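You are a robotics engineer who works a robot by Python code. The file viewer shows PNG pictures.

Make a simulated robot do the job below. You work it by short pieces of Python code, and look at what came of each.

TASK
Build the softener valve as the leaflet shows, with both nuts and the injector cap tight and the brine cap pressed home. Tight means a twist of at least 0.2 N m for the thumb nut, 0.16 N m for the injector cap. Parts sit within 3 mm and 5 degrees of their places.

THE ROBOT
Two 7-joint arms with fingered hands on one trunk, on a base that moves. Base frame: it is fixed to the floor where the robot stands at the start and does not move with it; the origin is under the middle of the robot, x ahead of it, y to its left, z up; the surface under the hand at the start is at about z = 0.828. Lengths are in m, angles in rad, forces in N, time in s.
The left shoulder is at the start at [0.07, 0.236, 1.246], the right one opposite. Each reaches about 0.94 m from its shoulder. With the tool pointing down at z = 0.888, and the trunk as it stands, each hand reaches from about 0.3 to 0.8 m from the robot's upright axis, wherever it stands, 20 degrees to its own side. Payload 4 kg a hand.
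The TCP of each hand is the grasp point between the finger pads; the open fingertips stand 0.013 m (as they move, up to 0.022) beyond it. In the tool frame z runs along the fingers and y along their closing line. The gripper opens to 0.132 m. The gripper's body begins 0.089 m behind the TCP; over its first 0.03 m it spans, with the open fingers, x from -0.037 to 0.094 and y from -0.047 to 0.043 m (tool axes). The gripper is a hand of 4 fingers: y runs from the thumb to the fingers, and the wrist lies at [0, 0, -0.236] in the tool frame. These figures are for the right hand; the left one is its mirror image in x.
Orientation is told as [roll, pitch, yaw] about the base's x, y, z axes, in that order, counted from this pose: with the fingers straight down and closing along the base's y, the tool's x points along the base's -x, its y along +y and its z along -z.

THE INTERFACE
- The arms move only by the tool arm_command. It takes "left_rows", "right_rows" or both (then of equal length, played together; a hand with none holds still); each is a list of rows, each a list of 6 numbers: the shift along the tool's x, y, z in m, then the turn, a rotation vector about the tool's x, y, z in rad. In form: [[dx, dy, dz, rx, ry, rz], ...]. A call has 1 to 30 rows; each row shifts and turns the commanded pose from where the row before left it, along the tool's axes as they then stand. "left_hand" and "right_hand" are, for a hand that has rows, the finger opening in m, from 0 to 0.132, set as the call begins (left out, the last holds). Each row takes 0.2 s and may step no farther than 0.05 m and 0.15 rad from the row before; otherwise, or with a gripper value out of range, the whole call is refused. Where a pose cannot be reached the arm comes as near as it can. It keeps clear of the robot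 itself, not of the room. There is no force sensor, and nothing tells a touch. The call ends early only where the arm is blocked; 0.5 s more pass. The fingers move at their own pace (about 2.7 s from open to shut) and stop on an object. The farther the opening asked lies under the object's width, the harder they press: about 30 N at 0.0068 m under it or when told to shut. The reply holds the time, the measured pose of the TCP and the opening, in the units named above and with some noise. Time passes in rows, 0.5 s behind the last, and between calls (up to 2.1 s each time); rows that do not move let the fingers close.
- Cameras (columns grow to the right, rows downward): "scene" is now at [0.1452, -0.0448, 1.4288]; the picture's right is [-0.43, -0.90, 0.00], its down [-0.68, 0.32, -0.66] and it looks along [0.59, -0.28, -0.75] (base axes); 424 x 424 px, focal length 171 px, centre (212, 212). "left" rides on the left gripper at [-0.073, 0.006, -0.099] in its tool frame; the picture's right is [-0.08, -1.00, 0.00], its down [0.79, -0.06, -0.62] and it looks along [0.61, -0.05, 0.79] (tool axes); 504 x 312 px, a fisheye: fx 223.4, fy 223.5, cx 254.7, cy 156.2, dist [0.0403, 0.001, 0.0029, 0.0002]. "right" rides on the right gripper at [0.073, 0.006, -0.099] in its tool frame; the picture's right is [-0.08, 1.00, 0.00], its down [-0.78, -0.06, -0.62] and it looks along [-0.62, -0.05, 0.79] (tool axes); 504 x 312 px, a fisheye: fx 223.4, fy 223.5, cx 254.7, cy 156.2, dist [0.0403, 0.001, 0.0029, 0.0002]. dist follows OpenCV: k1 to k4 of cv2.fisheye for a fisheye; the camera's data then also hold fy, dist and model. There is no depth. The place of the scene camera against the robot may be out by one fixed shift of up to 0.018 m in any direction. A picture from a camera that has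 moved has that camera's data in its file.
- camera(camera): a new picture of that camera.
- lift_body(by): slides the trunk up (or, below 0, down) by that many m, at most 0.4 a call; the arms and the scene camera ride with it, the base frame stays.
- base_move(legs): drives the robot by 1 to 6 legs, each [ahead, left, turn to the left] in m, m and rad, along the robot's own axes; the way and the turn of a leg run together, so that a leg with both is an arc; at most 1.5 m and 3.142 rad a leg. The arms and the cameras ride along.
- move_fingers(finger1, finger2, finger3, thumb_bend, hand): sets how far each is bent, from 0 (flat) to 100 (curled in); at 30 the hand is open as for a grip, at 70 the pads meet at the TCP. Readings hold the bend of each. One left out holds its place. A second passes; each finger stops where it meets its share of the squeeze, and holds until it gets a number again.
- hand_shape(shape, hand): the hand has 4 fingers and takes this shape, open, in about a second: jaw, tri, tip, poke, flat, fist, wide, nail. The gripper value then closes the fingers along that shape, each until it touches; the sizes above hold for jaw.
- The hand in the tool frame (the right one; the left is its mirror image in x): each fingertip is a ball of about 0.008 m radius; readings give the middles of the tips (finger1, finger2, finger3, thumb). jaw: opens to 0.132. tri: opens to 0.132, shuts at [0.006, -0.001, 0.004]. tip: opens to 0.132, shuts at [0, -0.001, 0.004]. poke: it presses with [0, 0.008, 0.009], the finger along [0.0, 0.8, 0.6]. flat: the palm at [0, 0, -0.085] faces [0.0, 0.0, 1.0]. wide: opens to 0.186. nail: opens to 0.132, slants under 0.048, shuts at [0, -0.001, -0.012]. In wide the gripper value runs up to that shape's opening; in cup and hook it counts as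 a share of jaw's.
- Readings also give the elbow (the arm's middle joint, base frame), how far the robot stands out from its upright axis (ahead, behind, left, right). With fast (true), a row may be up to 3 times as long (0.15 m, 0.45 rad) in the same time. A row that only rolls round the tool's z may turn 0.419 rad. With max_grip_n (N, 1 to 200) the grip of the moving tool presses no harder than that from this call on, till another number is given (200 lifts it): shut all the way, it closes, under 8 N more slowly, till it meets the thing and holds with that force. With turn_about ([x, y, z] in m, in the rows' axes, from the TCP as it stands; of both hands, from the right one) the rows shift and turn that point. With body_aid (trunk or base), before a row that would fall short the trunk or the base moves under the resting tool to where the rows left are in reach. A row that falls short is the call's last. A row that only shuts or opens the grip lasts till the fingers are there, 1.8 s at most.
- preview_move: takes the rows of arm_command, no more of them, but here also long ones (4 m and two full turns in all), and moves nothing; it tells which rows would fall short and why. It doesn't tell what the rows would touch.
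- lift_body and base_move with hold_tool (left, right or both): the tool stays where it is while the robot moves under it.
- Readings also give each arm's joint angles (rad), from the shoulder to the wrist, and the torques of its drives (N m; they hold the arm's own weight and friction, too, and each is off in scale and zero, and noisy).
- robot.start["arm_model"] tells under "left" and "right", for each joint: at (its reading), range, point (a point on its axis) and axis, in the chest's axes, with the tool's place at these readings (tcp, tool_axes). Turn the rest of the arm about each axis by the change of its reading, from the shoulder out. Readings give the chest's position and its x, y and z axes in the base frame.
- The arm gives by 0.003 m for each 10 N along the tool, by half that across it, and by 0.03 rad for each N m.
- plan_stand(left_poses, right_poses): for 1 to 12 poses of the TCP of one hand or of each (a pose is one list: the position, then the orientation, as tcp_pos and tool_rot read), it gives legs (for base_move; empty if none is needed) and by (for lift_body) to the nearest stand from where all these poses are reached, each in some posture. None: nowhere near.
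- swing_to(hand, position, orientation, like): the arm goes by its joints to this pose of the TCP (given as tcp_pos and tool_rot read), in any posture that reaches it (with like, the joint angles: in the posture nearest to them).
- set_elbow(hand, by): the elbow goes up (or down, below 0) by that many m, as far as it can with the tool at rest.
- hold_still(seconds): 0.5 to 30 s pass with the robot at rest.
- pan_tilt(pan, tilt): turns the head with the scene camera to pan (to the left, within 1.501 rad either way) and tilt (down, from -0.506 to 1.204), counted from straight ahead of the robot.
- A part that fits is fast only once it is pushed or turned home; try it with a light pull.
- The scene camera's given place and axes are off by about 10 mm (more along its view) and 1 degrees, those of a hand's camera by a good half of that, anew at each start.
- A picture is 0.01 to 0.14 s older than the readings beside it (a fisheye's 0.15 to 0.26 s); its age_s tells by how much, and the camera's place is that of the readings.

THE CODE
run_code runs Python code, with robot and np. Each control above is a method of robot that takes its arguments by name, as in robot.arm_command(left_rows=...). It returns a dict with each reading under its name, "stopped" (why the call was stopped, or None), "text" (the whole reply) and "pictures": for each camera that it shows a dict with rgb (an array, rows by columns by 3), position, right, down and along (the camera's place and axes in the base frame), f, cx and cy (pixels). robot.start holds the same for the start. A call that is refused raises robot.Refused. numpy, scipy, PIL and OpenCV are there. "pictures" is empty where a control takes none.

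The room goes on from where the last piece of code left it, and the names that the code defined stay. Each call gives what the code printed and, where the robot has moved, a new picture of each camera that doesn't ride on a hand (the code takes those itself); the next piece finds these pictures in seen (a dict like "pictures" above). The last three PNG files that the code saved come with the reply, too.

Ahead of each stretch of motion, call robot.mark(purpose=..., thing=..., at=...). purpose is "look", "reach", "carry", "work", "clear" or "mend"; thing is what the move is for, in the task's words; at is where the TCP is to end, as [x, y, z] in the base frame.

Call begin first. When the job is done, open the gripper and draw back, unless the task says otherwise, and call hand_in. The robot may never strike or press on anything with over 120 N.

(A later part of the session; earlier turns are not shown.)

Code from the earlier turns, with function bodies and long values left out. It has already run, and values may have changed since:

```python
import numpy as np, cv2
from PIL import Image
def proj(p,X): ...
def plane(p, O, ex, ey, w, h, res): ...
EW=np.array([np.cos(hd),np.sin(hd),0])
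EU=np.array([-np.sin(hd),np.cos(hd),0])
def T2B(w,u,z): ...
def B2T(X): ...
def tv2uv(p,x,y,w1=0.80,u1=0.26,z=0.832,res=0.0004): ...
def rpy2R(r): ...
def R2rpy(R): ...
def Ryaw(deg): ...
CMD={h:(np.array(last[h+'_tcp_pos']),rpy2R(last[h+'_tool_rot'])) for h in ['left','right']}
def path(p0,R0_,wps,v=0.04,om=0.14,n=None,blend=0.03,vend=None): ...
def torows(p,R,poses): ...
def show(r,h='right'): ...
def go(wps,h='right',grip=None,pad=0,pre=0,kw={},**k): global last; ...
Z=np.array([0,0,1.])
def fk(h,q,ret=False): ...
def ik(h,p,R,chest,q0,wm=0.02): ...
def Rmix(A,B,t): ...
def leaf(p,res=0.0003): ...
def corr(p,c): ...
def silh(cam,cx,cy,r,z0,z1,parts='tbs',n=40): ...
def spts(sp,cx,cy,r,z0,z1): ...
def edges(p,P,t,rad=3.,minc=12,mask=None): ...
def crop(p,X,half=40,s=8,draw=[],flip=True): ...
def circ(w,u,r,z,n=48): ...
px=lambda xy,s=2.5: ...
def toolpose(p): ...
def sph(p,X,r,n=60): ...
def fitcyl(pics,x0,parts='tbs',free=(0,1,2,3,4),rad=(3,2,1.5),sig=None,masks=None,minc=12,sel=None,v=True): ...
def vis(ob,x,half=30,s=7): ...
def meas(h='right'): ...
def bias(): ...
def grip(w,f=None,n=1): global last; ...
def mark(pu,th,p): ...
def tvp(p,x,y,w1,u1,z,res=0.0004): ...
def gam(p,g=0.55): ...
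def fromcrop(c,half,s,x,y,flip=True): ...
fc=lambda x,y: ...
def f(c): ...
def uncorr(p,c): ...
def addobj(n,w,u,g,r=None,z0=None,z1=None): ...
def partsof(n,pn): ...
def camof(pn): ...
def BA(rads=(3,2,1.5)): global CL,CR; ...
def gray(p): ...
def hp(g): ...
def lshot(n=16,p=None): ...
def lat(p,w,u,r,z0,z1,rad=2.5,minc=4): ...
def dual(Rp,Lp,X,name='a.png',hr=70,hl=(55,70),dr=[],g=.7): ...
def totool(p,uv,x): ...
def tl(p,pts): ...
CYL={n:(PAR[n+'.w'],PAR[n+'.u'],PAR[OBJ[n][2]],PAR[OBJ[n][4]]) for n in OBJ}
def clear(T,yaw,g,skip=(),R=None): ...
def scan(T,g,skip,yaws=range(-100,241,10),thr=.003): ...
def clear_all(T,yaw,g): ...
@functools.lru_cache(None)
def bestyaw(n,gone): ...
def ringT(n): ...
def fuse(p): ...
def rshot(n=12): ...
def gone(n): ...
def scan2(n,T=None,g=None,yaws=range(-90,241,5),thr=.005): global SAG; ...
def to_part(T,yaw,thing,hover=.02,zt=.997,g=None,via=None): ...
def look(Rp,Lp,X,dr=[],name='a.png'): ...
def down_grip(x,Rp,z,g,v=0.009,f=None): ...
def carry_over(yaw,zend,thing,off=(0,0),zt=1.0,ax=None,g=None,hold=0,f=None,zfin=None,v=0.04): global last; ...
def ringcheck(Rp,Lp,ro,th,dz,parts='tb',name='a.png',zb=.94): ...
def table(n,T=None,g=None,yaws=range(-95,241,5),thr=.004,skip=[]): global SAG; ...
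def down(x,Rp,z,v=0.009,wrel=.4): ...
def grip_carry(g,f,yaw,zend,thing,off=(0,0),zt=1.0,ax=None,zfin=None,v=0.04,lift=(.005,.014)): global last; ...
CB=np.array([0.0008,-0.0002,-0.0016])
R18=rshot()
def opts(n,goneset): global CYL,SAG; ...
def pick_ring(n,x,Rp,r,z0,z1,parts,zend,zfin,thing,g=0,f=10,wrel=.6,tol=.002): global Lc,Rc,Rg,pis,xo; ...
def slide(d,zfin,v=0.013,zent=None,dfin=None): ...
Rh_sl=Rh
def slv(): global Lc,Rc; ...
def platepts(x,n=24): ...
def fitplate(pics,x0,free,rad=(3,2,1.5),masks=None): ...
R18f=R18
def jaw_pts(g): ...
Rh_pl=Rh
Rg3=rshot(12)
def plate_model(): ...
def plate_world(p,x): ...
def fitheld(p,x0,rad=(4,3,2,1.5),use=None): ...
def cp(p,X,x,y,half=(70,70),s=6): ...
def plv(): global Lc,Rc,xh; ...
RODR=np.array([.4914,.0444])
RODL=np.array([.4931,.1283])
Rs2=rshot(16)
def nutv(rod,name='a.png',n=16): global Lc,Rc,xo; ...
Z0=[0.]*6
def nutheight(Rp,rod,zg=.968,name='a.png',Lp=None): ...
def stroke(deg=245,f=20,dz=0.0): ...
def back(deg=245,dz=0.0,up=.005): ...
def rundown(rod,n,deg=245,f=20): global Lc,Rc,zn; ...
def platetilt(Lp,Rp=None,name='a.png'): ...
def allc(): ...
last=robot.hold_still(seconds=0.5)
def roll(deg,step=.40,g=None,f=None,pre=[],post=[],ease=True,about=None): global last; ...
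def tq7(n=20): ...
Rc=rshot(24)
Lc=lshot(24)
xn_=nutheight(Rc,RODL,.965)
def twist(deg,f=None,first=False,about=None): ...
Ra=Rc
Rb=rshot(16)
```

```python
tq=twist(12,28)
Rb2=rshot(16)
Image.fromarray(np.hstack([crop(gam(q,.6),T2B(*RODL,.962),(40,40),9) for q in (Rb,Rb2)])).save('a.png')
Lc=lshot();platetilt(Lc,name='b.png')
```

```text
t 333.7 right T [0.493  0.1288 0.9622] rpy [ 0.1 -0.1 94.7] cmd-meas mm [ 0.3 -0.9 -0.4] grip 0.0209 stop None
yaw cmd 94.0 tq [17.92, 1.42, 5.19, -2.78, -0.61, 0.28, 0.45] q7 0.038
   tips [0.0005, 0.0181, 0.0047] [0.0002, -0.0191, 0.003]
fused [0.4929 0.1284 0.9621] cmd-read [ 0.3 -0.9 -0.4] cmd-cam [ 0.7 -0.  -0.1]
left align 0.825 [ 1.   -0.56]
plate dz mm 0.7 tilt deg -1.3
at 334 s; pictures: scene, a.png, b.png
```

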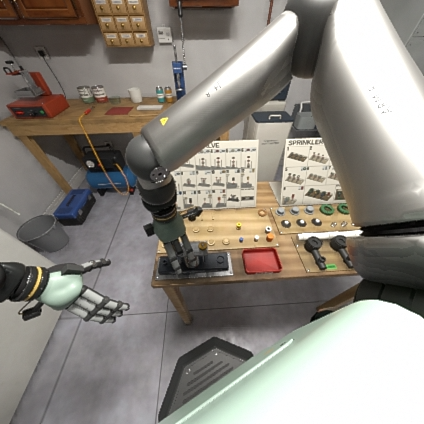

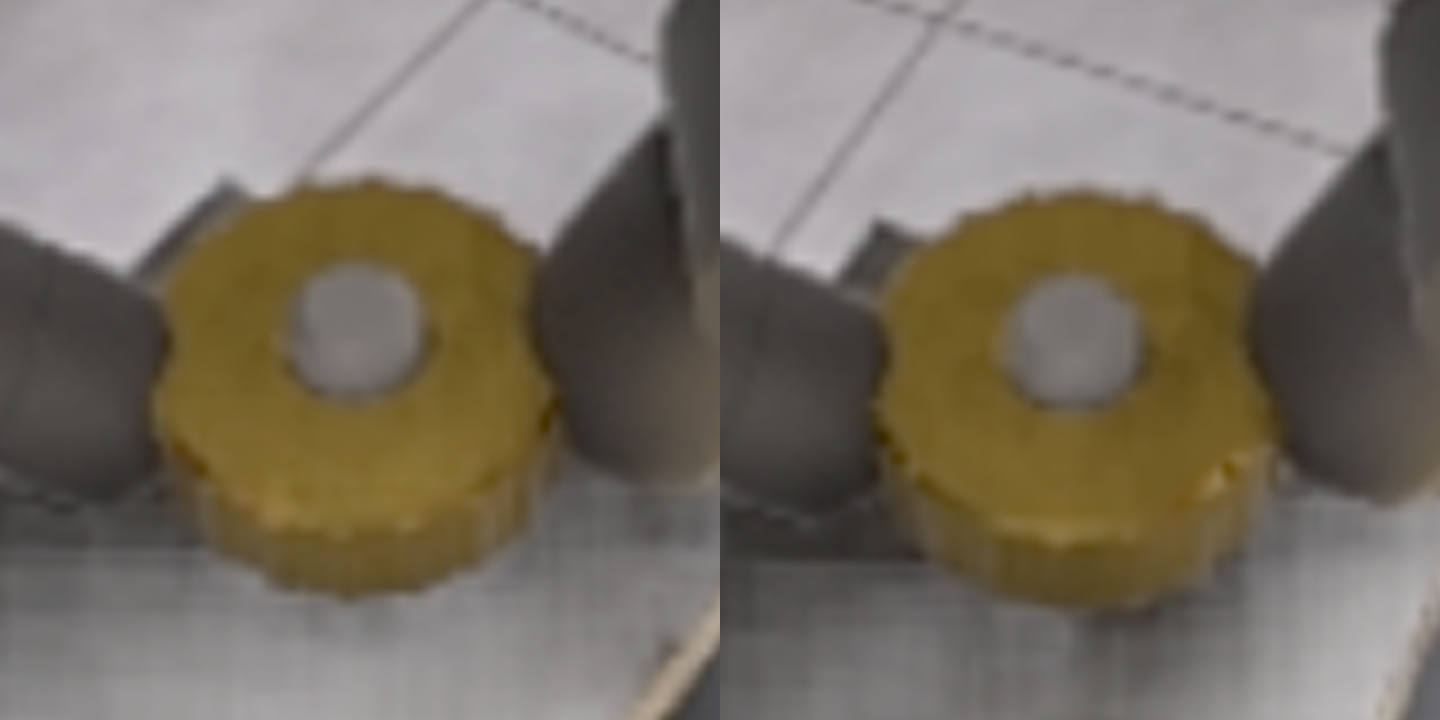

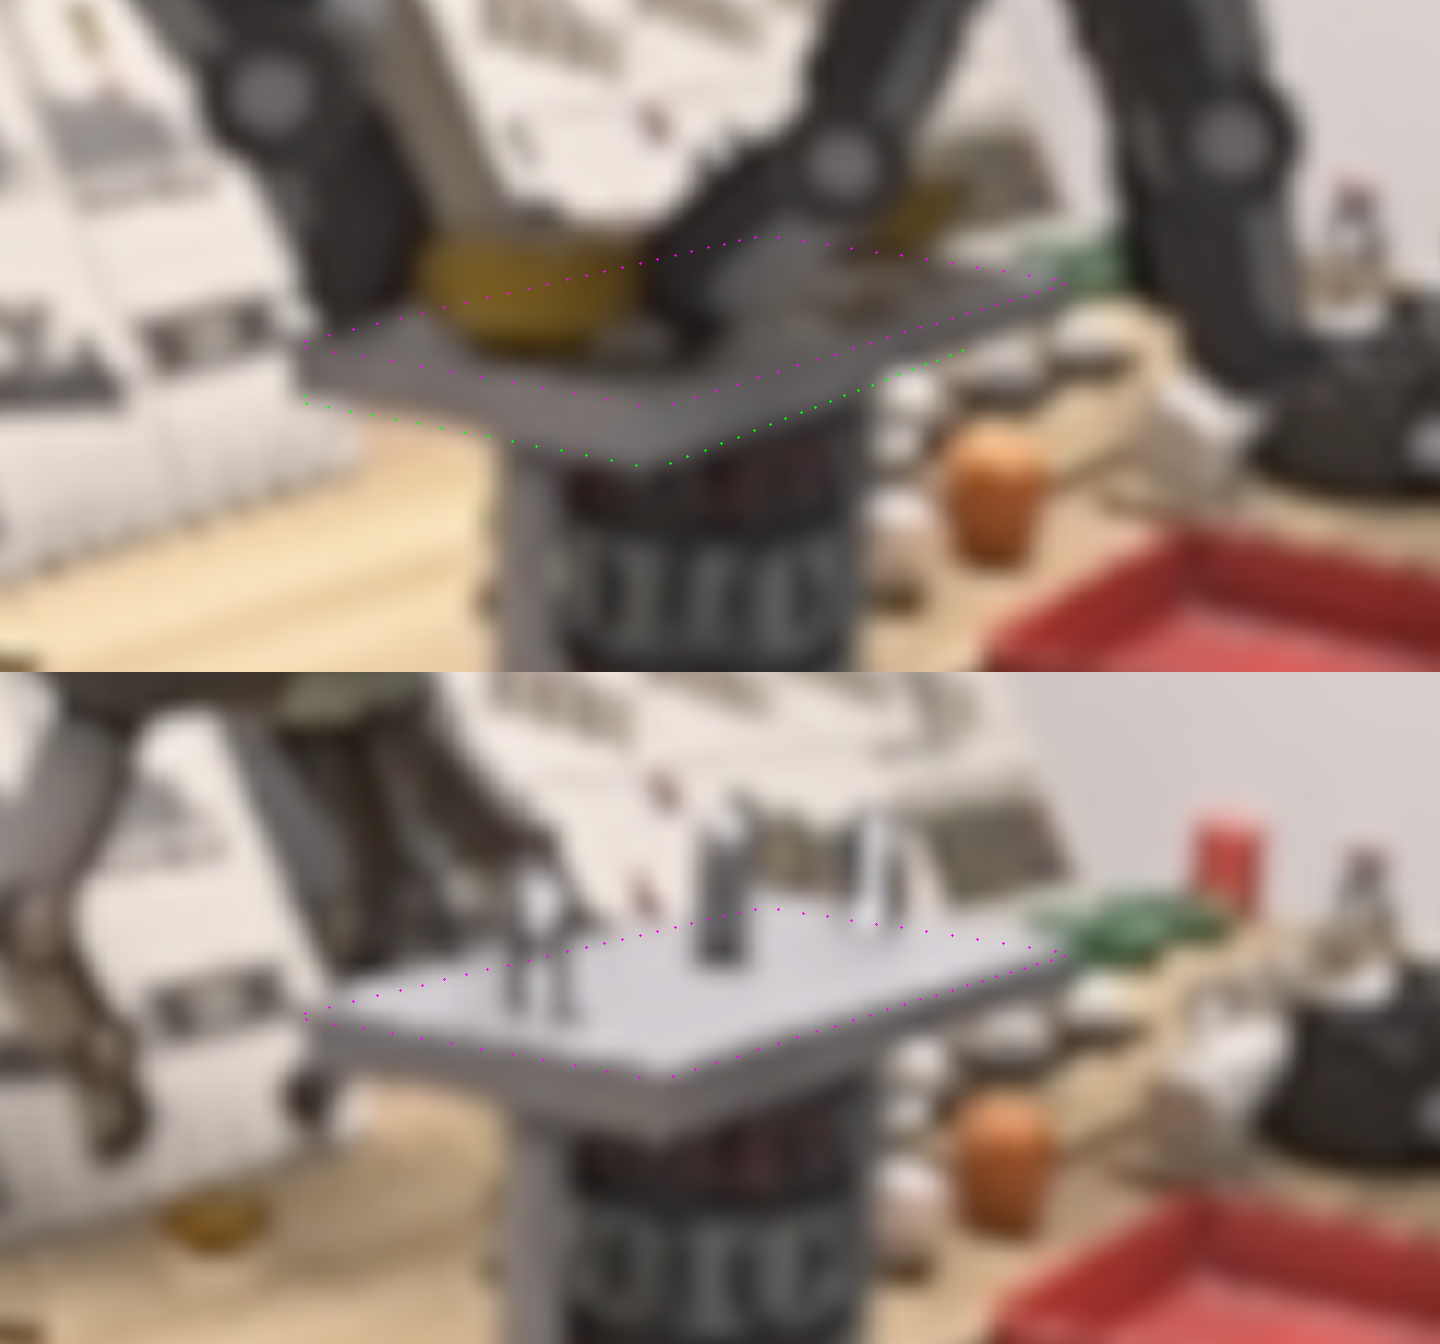

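```python
p,R=CMD['right'];Rt=Ryaw(175)
t=T2B(*(np.r_[RODR,.9638]+CB+[-.0003,0,0]))
mark('reach','thumb nut',T2B(*RODR,.9638))
for y in (94,120,150,175): print(y,clear([*RODR,.9638],y,.033,['nutR','rodR']))
CYL['nutL']=(*RODL,.0132,.964)
ps=path(p,R,[(p+[0,0,.028],Rmix(R,Rt,.05)),(t+[0,0,.028],Rmix(R,Rt,.9)),(t,Rt)],v=.014,om=.145,blend=.012)
print(len(ps),[round(clear(B2T(q-T2B(*CB)),0,.033,['top'],R=r)[0]*1e3,1) for q,r in ps])
```

```text
94 (np.float64(0.001599999999999999), 'top')
120 (np.float64(0.001599999999999999), 'top')
150 (np.float64(-0.0006791651927124942), 'stem')
175 (np.float64(0.001599999999999999), 'top')
14 [np.float64(3.2), np.float64(10.2), np.float64(15.2), np.float64(15.0), np.float64(14.5), np.float64(14.7), np.float64(15.7), np.float64(12.5), np.float64(11.3), np.float64(11.3), np.float64(11.0), np.float64(5.6), np.float64(3.2), np.float64(2.8)]
at 334 s; pictures: none, as the robot has not moved
```

```python
go([(p+[0,0,.028],Rmix(R,Rt,.05)),(t+[0,0,.028],Rmix(R,Rt,.9)),(t,Rt)],v=.014,om=.145,blend=.012,grip=.032,pre=1)
Ra=rshot(16)
T=B2T(Ra['tcp']);xo,ob=fitcyl([Ra],[*RODR,.0131,.9537,.9637],'tb',free=(0,1),minc=6)
print('nut-tcp tool',(Ra['R'].T@T2B(*(xo[:2]-T[:2]),0)*1e3).round(1),last['right_joint torques'])
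Image.fromarray(crop(gam(Ra,.6),T2B(*RODR,.962),(70,50),8,[(circ(*xo[:3],.9637),(255,0,255))])).save('a.png')
```

```text
t 338.0 right T [0.4907 0.0443 0.9623] rpy [2.000e-01 1.000e-01 1.748e+02] cmd-meas mm [ 1.2 -0.1 -0.5] grip 0.032 stop None
fused [0.4912 0.0437 0.9628] cmd-read [ 1.2 -0.1 -0.5] cmd-cam [ 0.2  1.1 -1.5]
[0.4908 0.0442 0.0131 0.9537 0.9637] med res 0.35 n 37
nut-tcp tool [-0.3 -0.6 -0. ] [15.52, -0.71, 5.65, -1.86, 0.08, 0.08, 0.08]
at 338 s; pictures: scene, a.png
```

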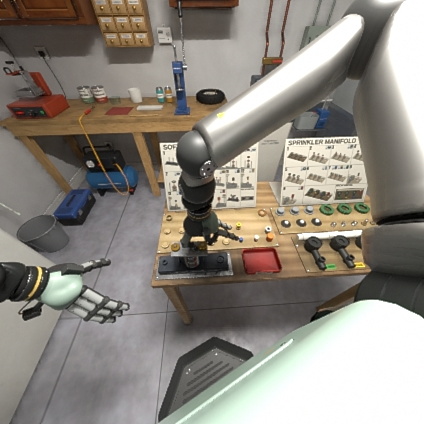

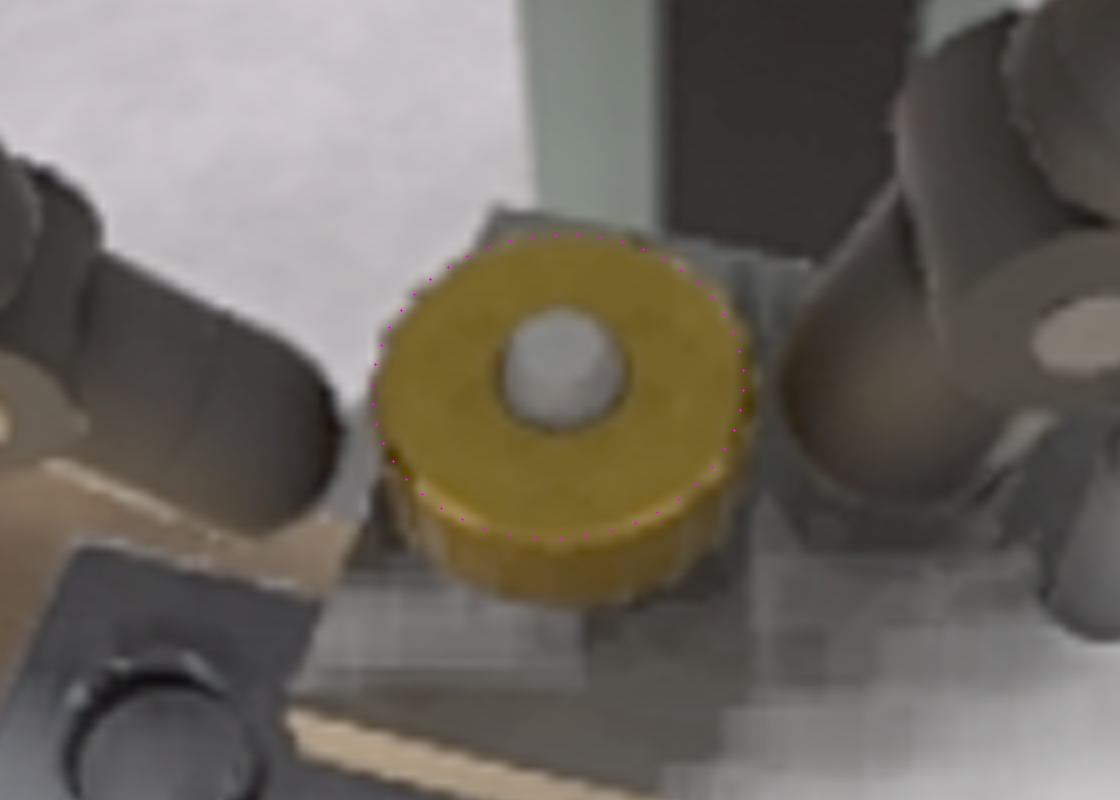

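```python
mark('work','thumb nut',T2B(*RODR,.9637))
tot=0
for i in range(6):
    d=18 if i==0 else 26
    tq=twist(d,27,i==0,about=[-.0002,-.0005,0]);tot+=d
    off=np.linalg.norm((np.array(last['right_tcp_pos'])-CMD['right'][0])[:2])
    if tq>.33 or off>.0035:break
print('turned',tot)
Rb=rshot(16);Lc=lshot();platetilt(Lc,name='b.png')
Image.fromarray(np.hstack([crop(gam(q,.6),T2B(*RODR,.962),(40,40),9) for q in (Ra,Rb)])).save('a.png')
```

```text
t 339.9 right T [0.4914 0.044  0.9619] rpy [ 1.000e-01 -1.000e-01  1.569e+02] cmd-meas mm [ 0.4  0.1 -0.1] grip 0.0231 stop None
yaw cmd 157.0 tq [16.19, -2.15, 6.46, -1.15, 0.18, 0.6, 0.11] q7 -1.119
   tips [-0.0007, 0.0166, 0.0039] [-0.0005, -0.0194, 0.0035]
t 341.1 right T [0.4908 0.044  0.962 ] rpy [  0.3   0.  131.2] cmd-meas mm [ 0.8  0.1 -0.2] grip 0.023 stop None
yaw cmd 131.0 tq [16.42, -1.46, 6.34, -2.21, -0.08, 0.34, 0.33] q7 -0.679
   tips [-0.0007, 0.0166, 0.0039] [-0.0005, -0.0194, 0.0035]
t 342.3 right T [0.4907 0.0442 0.9619] rpy [-1.000e-01  1.000e-01  1.054e+02] cmd-meas mm [ 0.6 -0.  -0.1] grip 0.023 stop None
yaw cmd 105.0 tq [17.63, -1.47, 7.21, -4.06, -0.01, -0.63, 0.3] q7 -0.232
   tips [-0.0007, 0.0166, 0.0039] [-0.0005, -0.0194, 0.0035]
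t 343.5 right T [0.4905 0.0446 0.962 ] rpy [ 0.3  0.3 79.1] cmd-meas mm [ 0.6 -0.2 -0.2] grip 0.0227 stop None
yaw cmd 79.0 tq [16.61, -1.7, 7.78, -2.32, 0.38, 0.04, 0.37] q7 0.222
   tips [-0.0007, 0.0166, 0.0039] [-0.0005, -0.0194, 0.0035]
turned 96
fused [0.4909 0.0447 0.9621] cmd-read [ 0.6 -0.2 -0.2] cmd-cam [-0.2 -0.5 -0.4]
left align 0.919 [ 1.3  -0.74]
plate dz mm 0.7 tilt deg -1.3
at 343 s; pictures: scene, b.png, a.png
```

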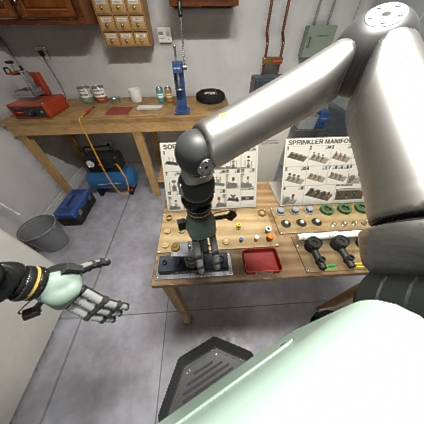

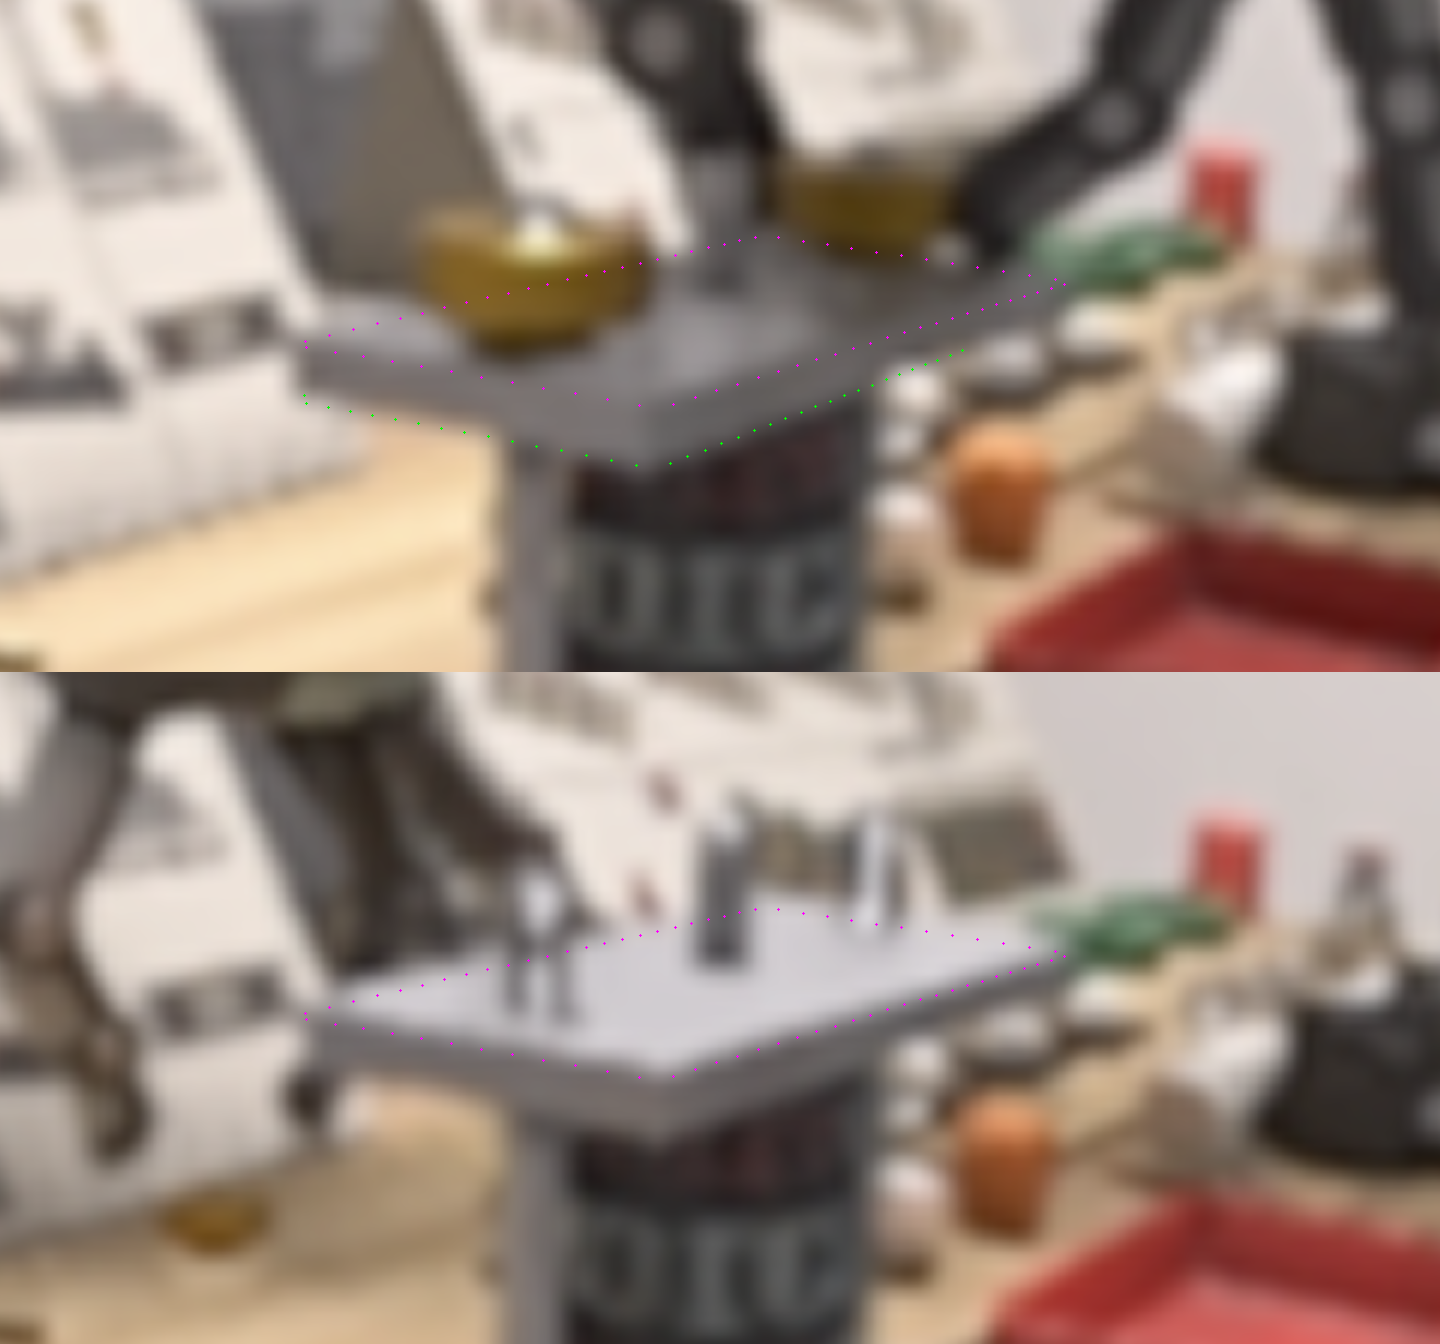

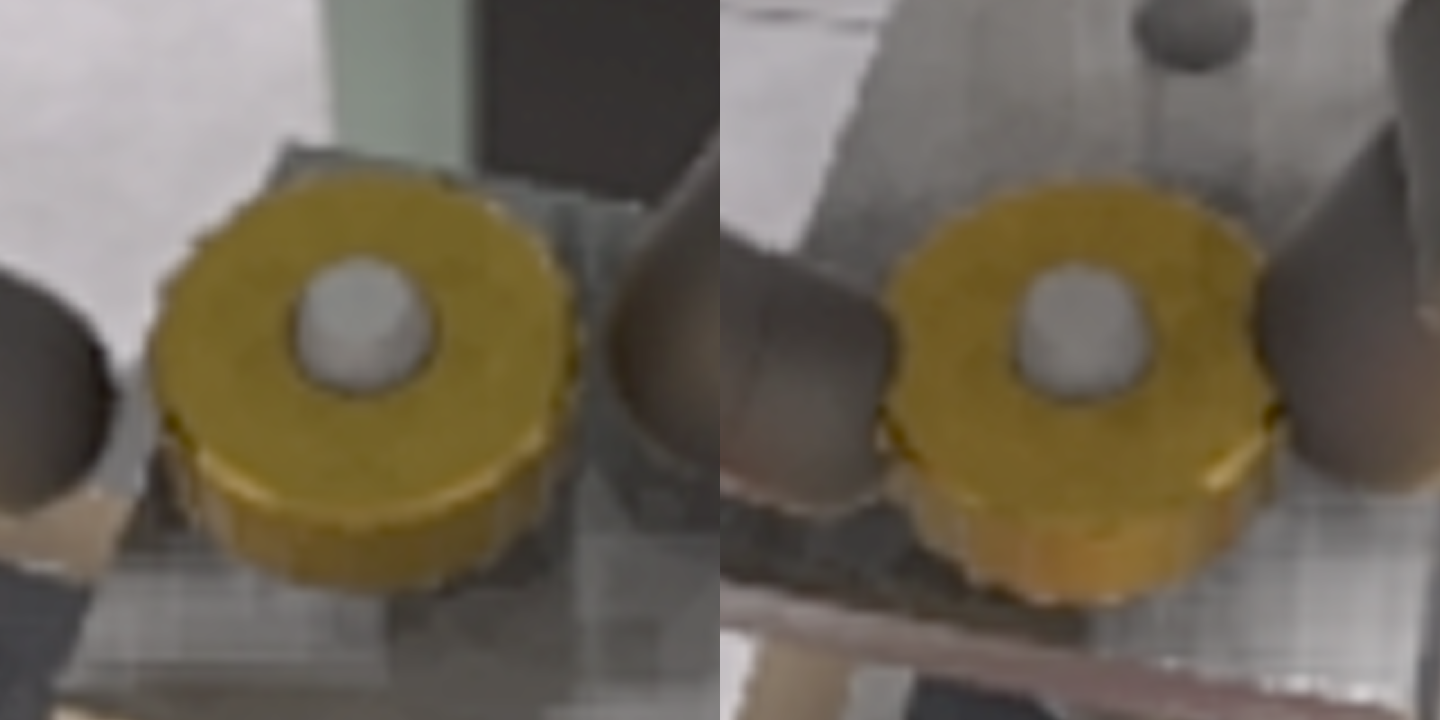

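```python
for i in range(2):
    tq=twist(24,32,about=[-.0002,-.0005,0]);tot+=24
    off=np.linalg.norm((np.array(last['right_tcp_pos'])-CMD['right'][0])[:2])
    if tq>.43 or off>.0035:break
print('turned',tot)
Rb2=rshot(16);Lc=lshot();platetilt(Lc,name='b.png')
Image.fromarray(np.hstack([crop(gam(q,.6),T2B(*RODR,.962),(40,40),9) for q in (Rb,Rb2)])).save('a.png')
```

```text
t 344.4 right T [0.4905 0.0446 0.9619] rpy [ 0.2  0.1 55.5] cmd-meas mm [ 0.5 -0.1 -0.1] grip 0.0227 stop None
yaw cmd 55.0 tq [16.71, -1.23, 6.53, -2.16, -0.1, 0.25, 0.43] q7 0.635
   tips [-0.0007, 0.0166, 0.0039] [-0.0005, -0.0194, 0.0035]
t 345.4 right T [0.4883 0.042  0.9625] rpy [ 0.   0.4 31. ] cmd-meas mm [ 2.7  2.8 -0.7] grip 0.0226 stop None
yaw cmd 31.0 tq [17.68, -2.1, 8.04, -4.22, 0.65, -0.86, 0.13] q7 1.058
   tips [-0.0007, 0.0166, 0.0039] [-0.0005, -0.0194, 0.0035]
turned 144
fused [0.4891 0.042  0.963 ] cmd-read [ 2.7  2.8 -0.7] cmd-cam [ 1.3  2.7 -1.7]
left align 0.922 [ 1.53 -0.6 ]
plate dz mm 1.0 tilt deg -1.2
at 345 s; pictures: scene, b.png, a.png
```

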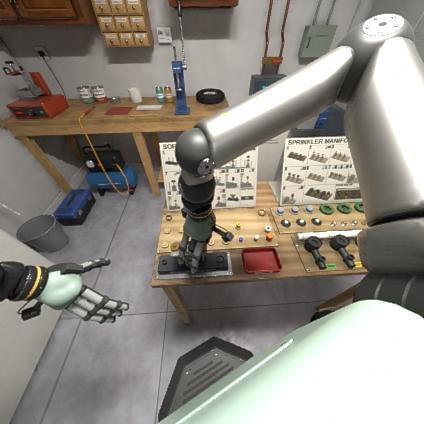

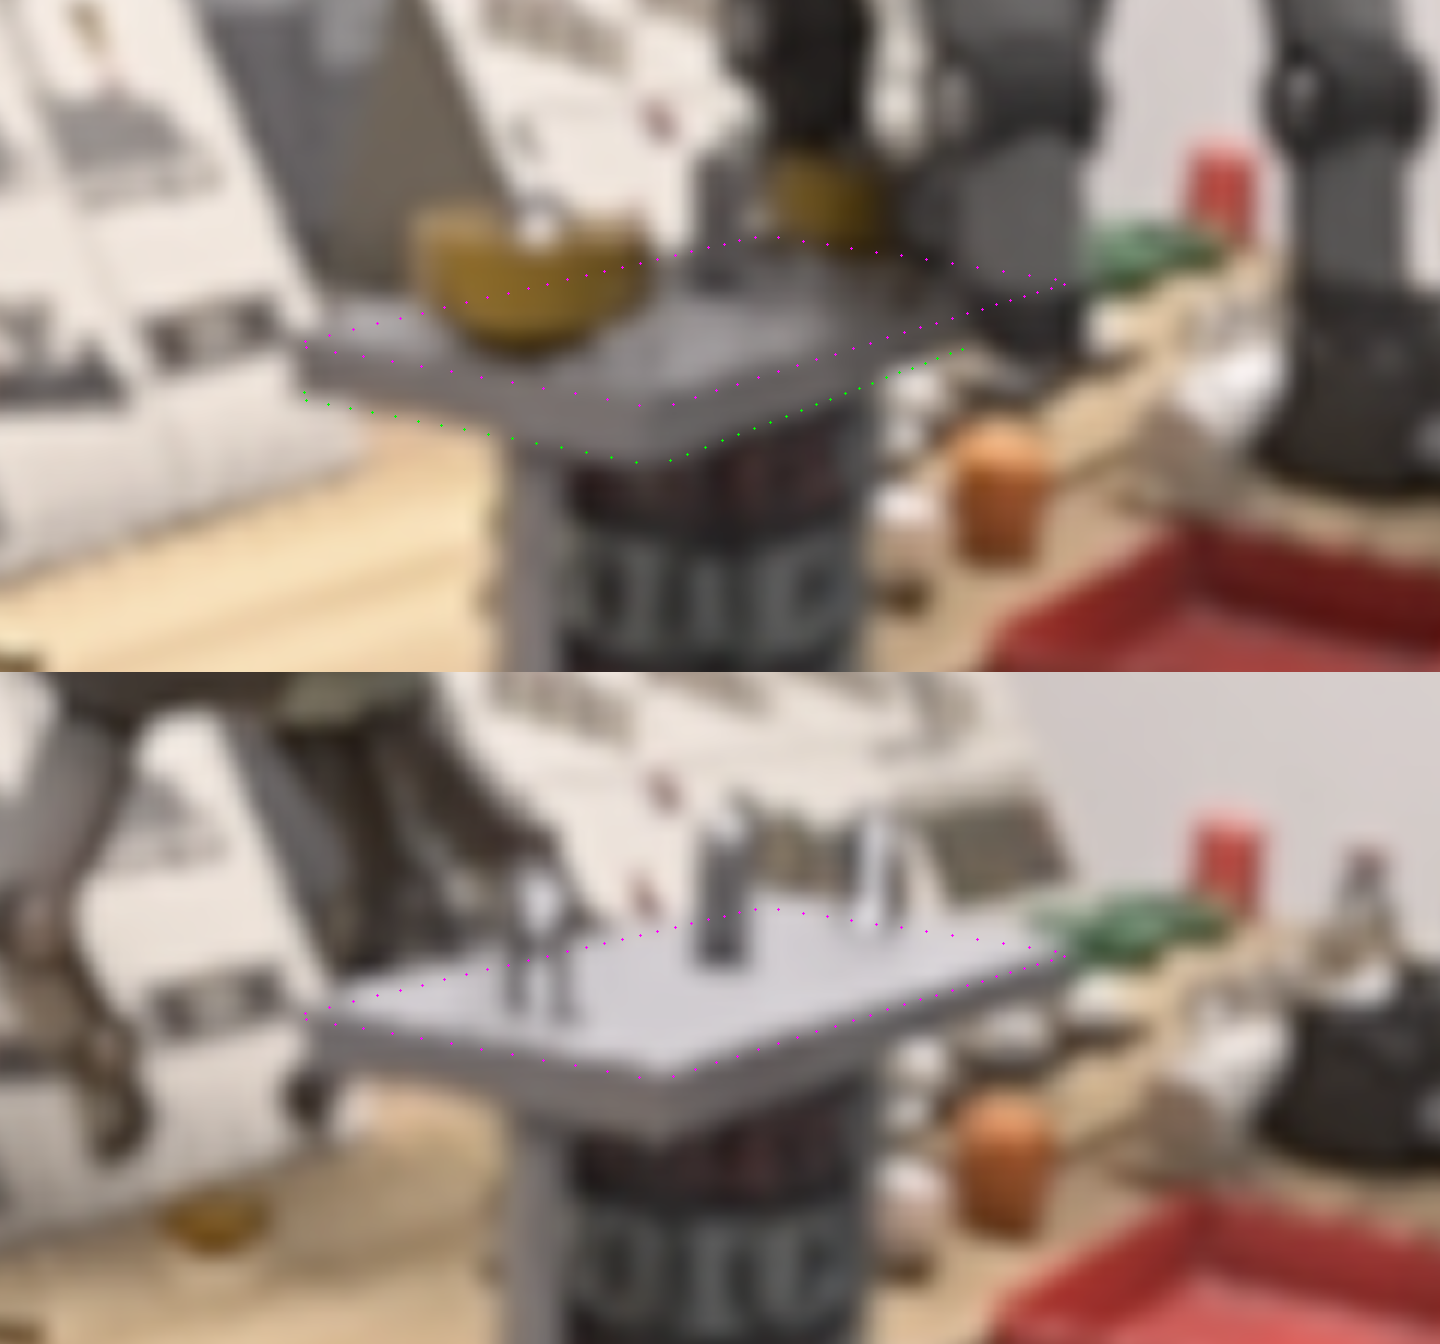

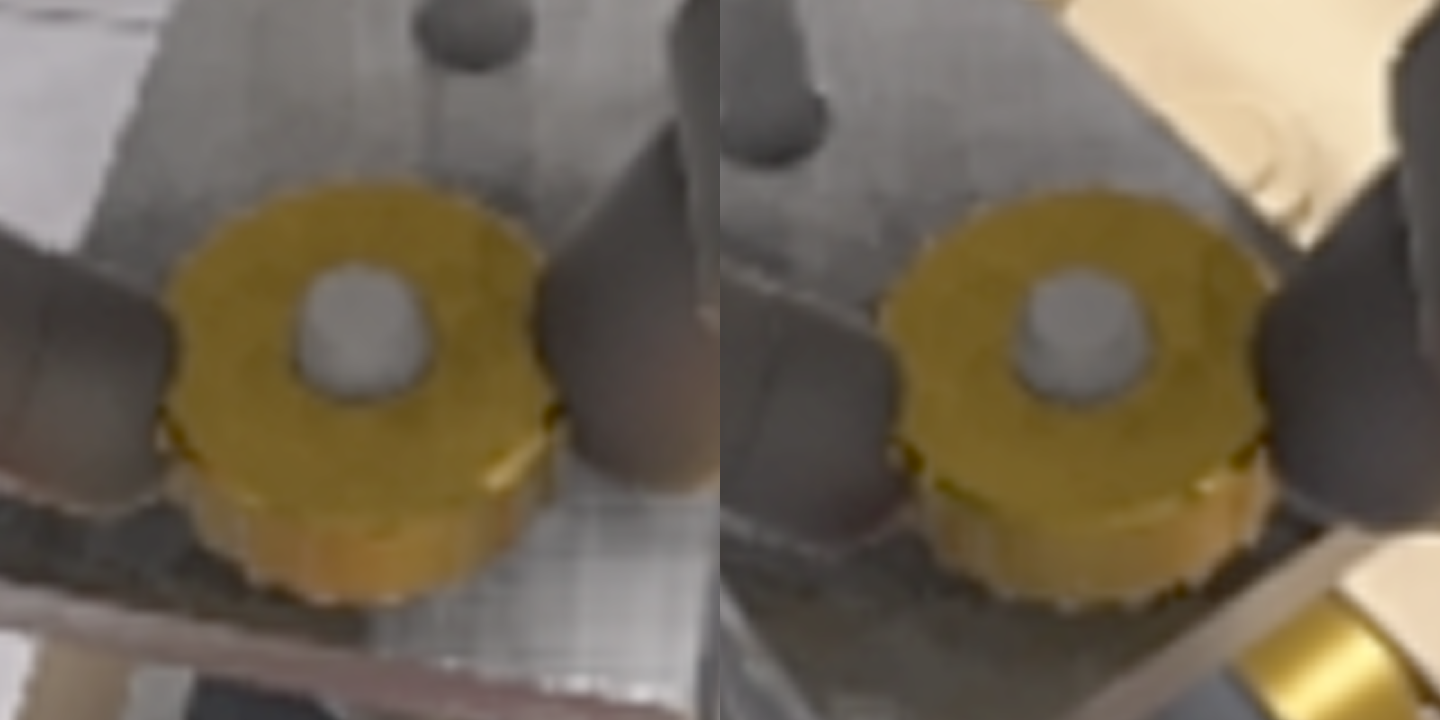

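```python
roll(-20,g=.031,pre=[Z0],step=.2,ease=False,about=[-.0002,-.0005,0])
tq=twist(14,30,True,about=[-.0002,-.0005,0])
Rb3=rshot(16)
Image.fromarray(np.hstack([crop(gam(q,.6),T2B(*RODR,.962),(40,40),9) for q in (Rb2,Rb3)])).save('a.png')
```

```text
t 347.1 right T [0.4903 0.0446 0.9633] rpy [-0.3 -0.1 51. ] cmd-meas mm [ 0.7  0.  -1.5] grip 0.0304 stop None
yaw cmd 51.0 tq [16.48, -2.17, 6.58, -1.76, 0.08, -0.04, 0.07] q7 0.716
t 348.2 right T [0.4906 0.0444 0.9629] rpy [-0.1  0.2 37.4] cmd-meas mm [ 0.4  0.3 -1.1] grip 0.0224 stop None
yaw cmd 37.0 tq [16.84, -1.13, 6.85, -1.83, 0.24, 0.58, 0.27] q7 0.949
   tips [0.0006, 0.0162, 0.0038] [-0.0002, -0.0194, 0.0027]
fused [0.4906 0.0446 0.9631] cmd-read [ 0.4  0.3 -1.1] cmd-cam [ 0.4 -0.  -1.5]
at 348 s; pictures: scene, a.png
```

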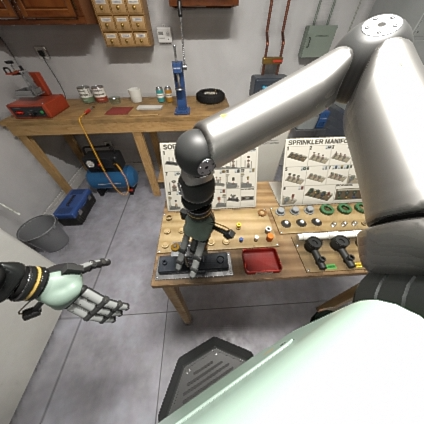

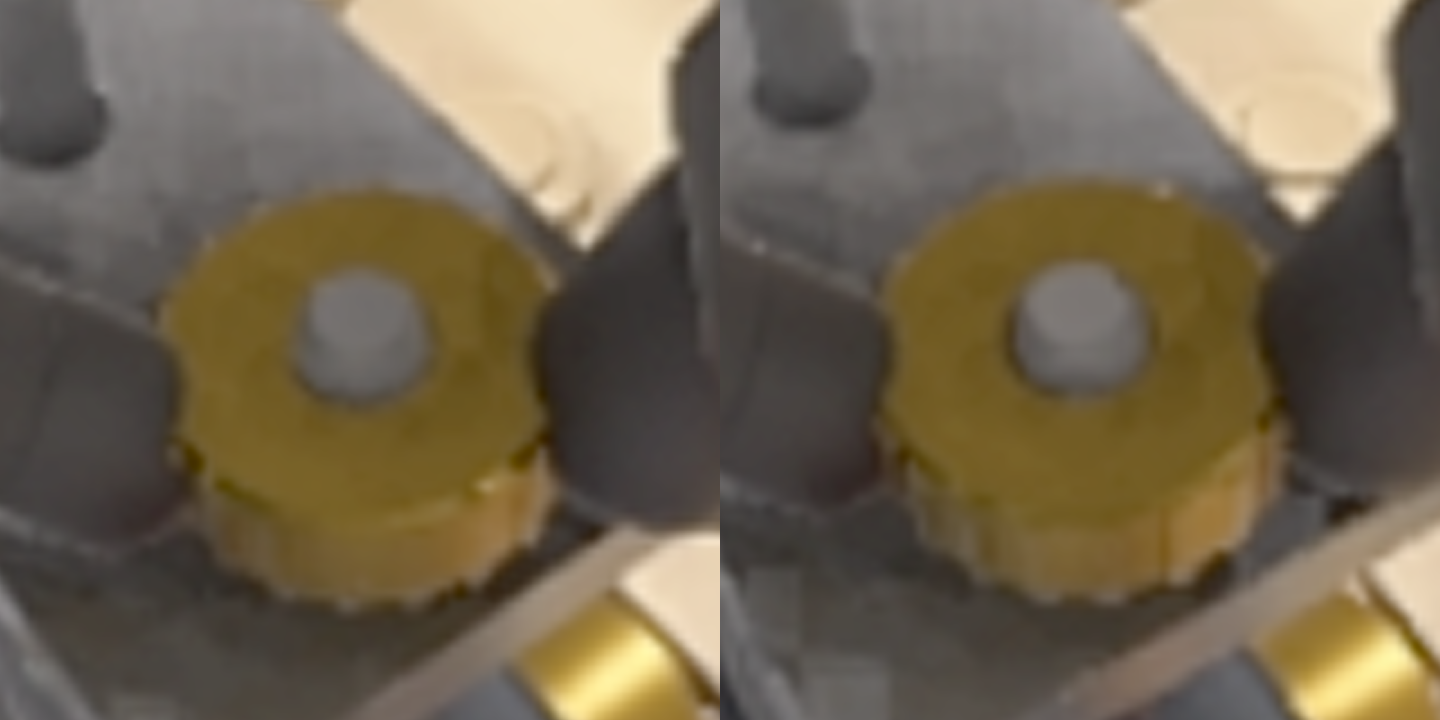

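```python
from scipy.ndimage import map_coordinates
def unwrap(p,c,z,r0=.011,r1=.0155,a0=0,a1=360,nr=60,k=4):
    A=np.radians(np.arange(a0,a1,1/k));Rr=np.linspace(r0,r1,nr)
    P=np.stack([c[0]+Rr[:,None]*np.cos(A),c[1]+Rr[:,None]*np.sin(A),z+0*Rr[:,None]*A],-1).reshape(-1,3)@np.stack([EW,EU,Z])
    uv=proj(p,P);return np.stack([map_coordinates(p['rgb'][...,i].astype(float),[uv[:,1],uv[:,0]],order=3) for i in range(3)],-1).reshape(nr,-1,3).clip(0,255)
def side(p,c,z0,z1,r=.0131,a0=0,a1=360,nz=60,k=4):
    A=np.radians(np.arange(a0,a1,1/k));Zs=np.linspace(z1,z0,nz)
    P=np.stack([c[0]+r*np.cos(A)+0*Zs[:,None],c[1]+r*np.sin(A)+0*Zs[:,None],Zs[:,None]+0*A],-1).reshape(-1,3)@np.stack([EW,EU,Z])
    uv=proj(p,P);return np.stack([map_coordinates(p['rgb'][...,i].astype(float),[uv[:,1],uv[:,0]],order=3) for i in range(3)],-1).reshape(nz,-1,3).clip(0,255)
ims=[]
for q in (Rb,Rb2,Rb3):
    xo,ob=fitcyl([q],[*RODR,.0131,.9533,.9633],'tb',free=(0,1),minc=4)
    ims.append(side(q,xo[:2],.949,.966,a0=160,a1=340,nz=200,k=8))
Image.fromarray((255*(np.vstack(ims)/255)**.6).astype(np.uint8)).save('a.png')
```

```text
[0.4915 0.0448 0.0131 0.9533 0.9633] med res 0.32 n 38
[0.4913 0.0443 0.0131 0.9533 0.9633] med res 0.4 n 37
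[0.4921 0.0448 0.0131 0.9533 0.9633] med res 0.26 n 37
at 348 s; pictures: a.png
```

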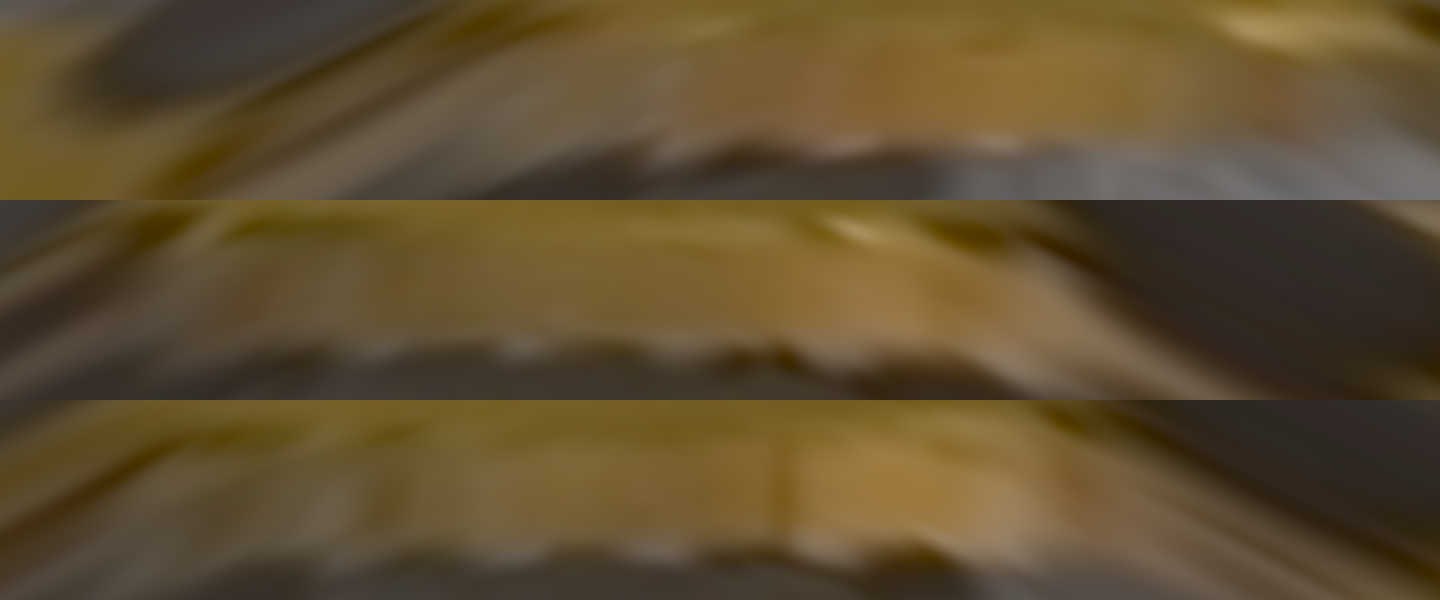

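```python
Rnut=[Ra,Rb,Rb2,Rb3]
ims=[crop(gam(q,.5),T2B(.491,-.014,.865),(30,30),8,[(circ(.491,-.014,.0135,.865,24),(255,0,255))]) for q in (Ra,Rb,Rb3,R18,R18f,Rs2)]
Image.fromarray(np.vstack([np.hstack(ims[:3]),np.hstack(ims[3:])])).save('a.png')
ims=[crop(gam(q,.7),T2B(.61,-.17,.845),(90,70),4) for q in (Rh_pl,Rg3,R18,Rh_sl)]
Image.fromarray(np.vstack([np.hstack(ims[:2]),np.hstack(ims[2:])])).save('b.png')
for n in ('Rh_pl','Rg3','R18','Rh_sl','Rg','Rg2'):print(n,B2T(globals()[n]['position']).round(3))
```

```text
Rh_pl [ 0.733 -0.164  0.982]
Rg3 [ 0.733 -0.164  0.985]
R18 [0.544 0.076 0.948]
Rh_sl [ 0.639 -0.13   1.037]
Rg [ 0.789 -0.106  0.947]
Rg2 [ 0.734 -0.163  0.95 ]
at 348 s; pictures: a.png, b.png
```

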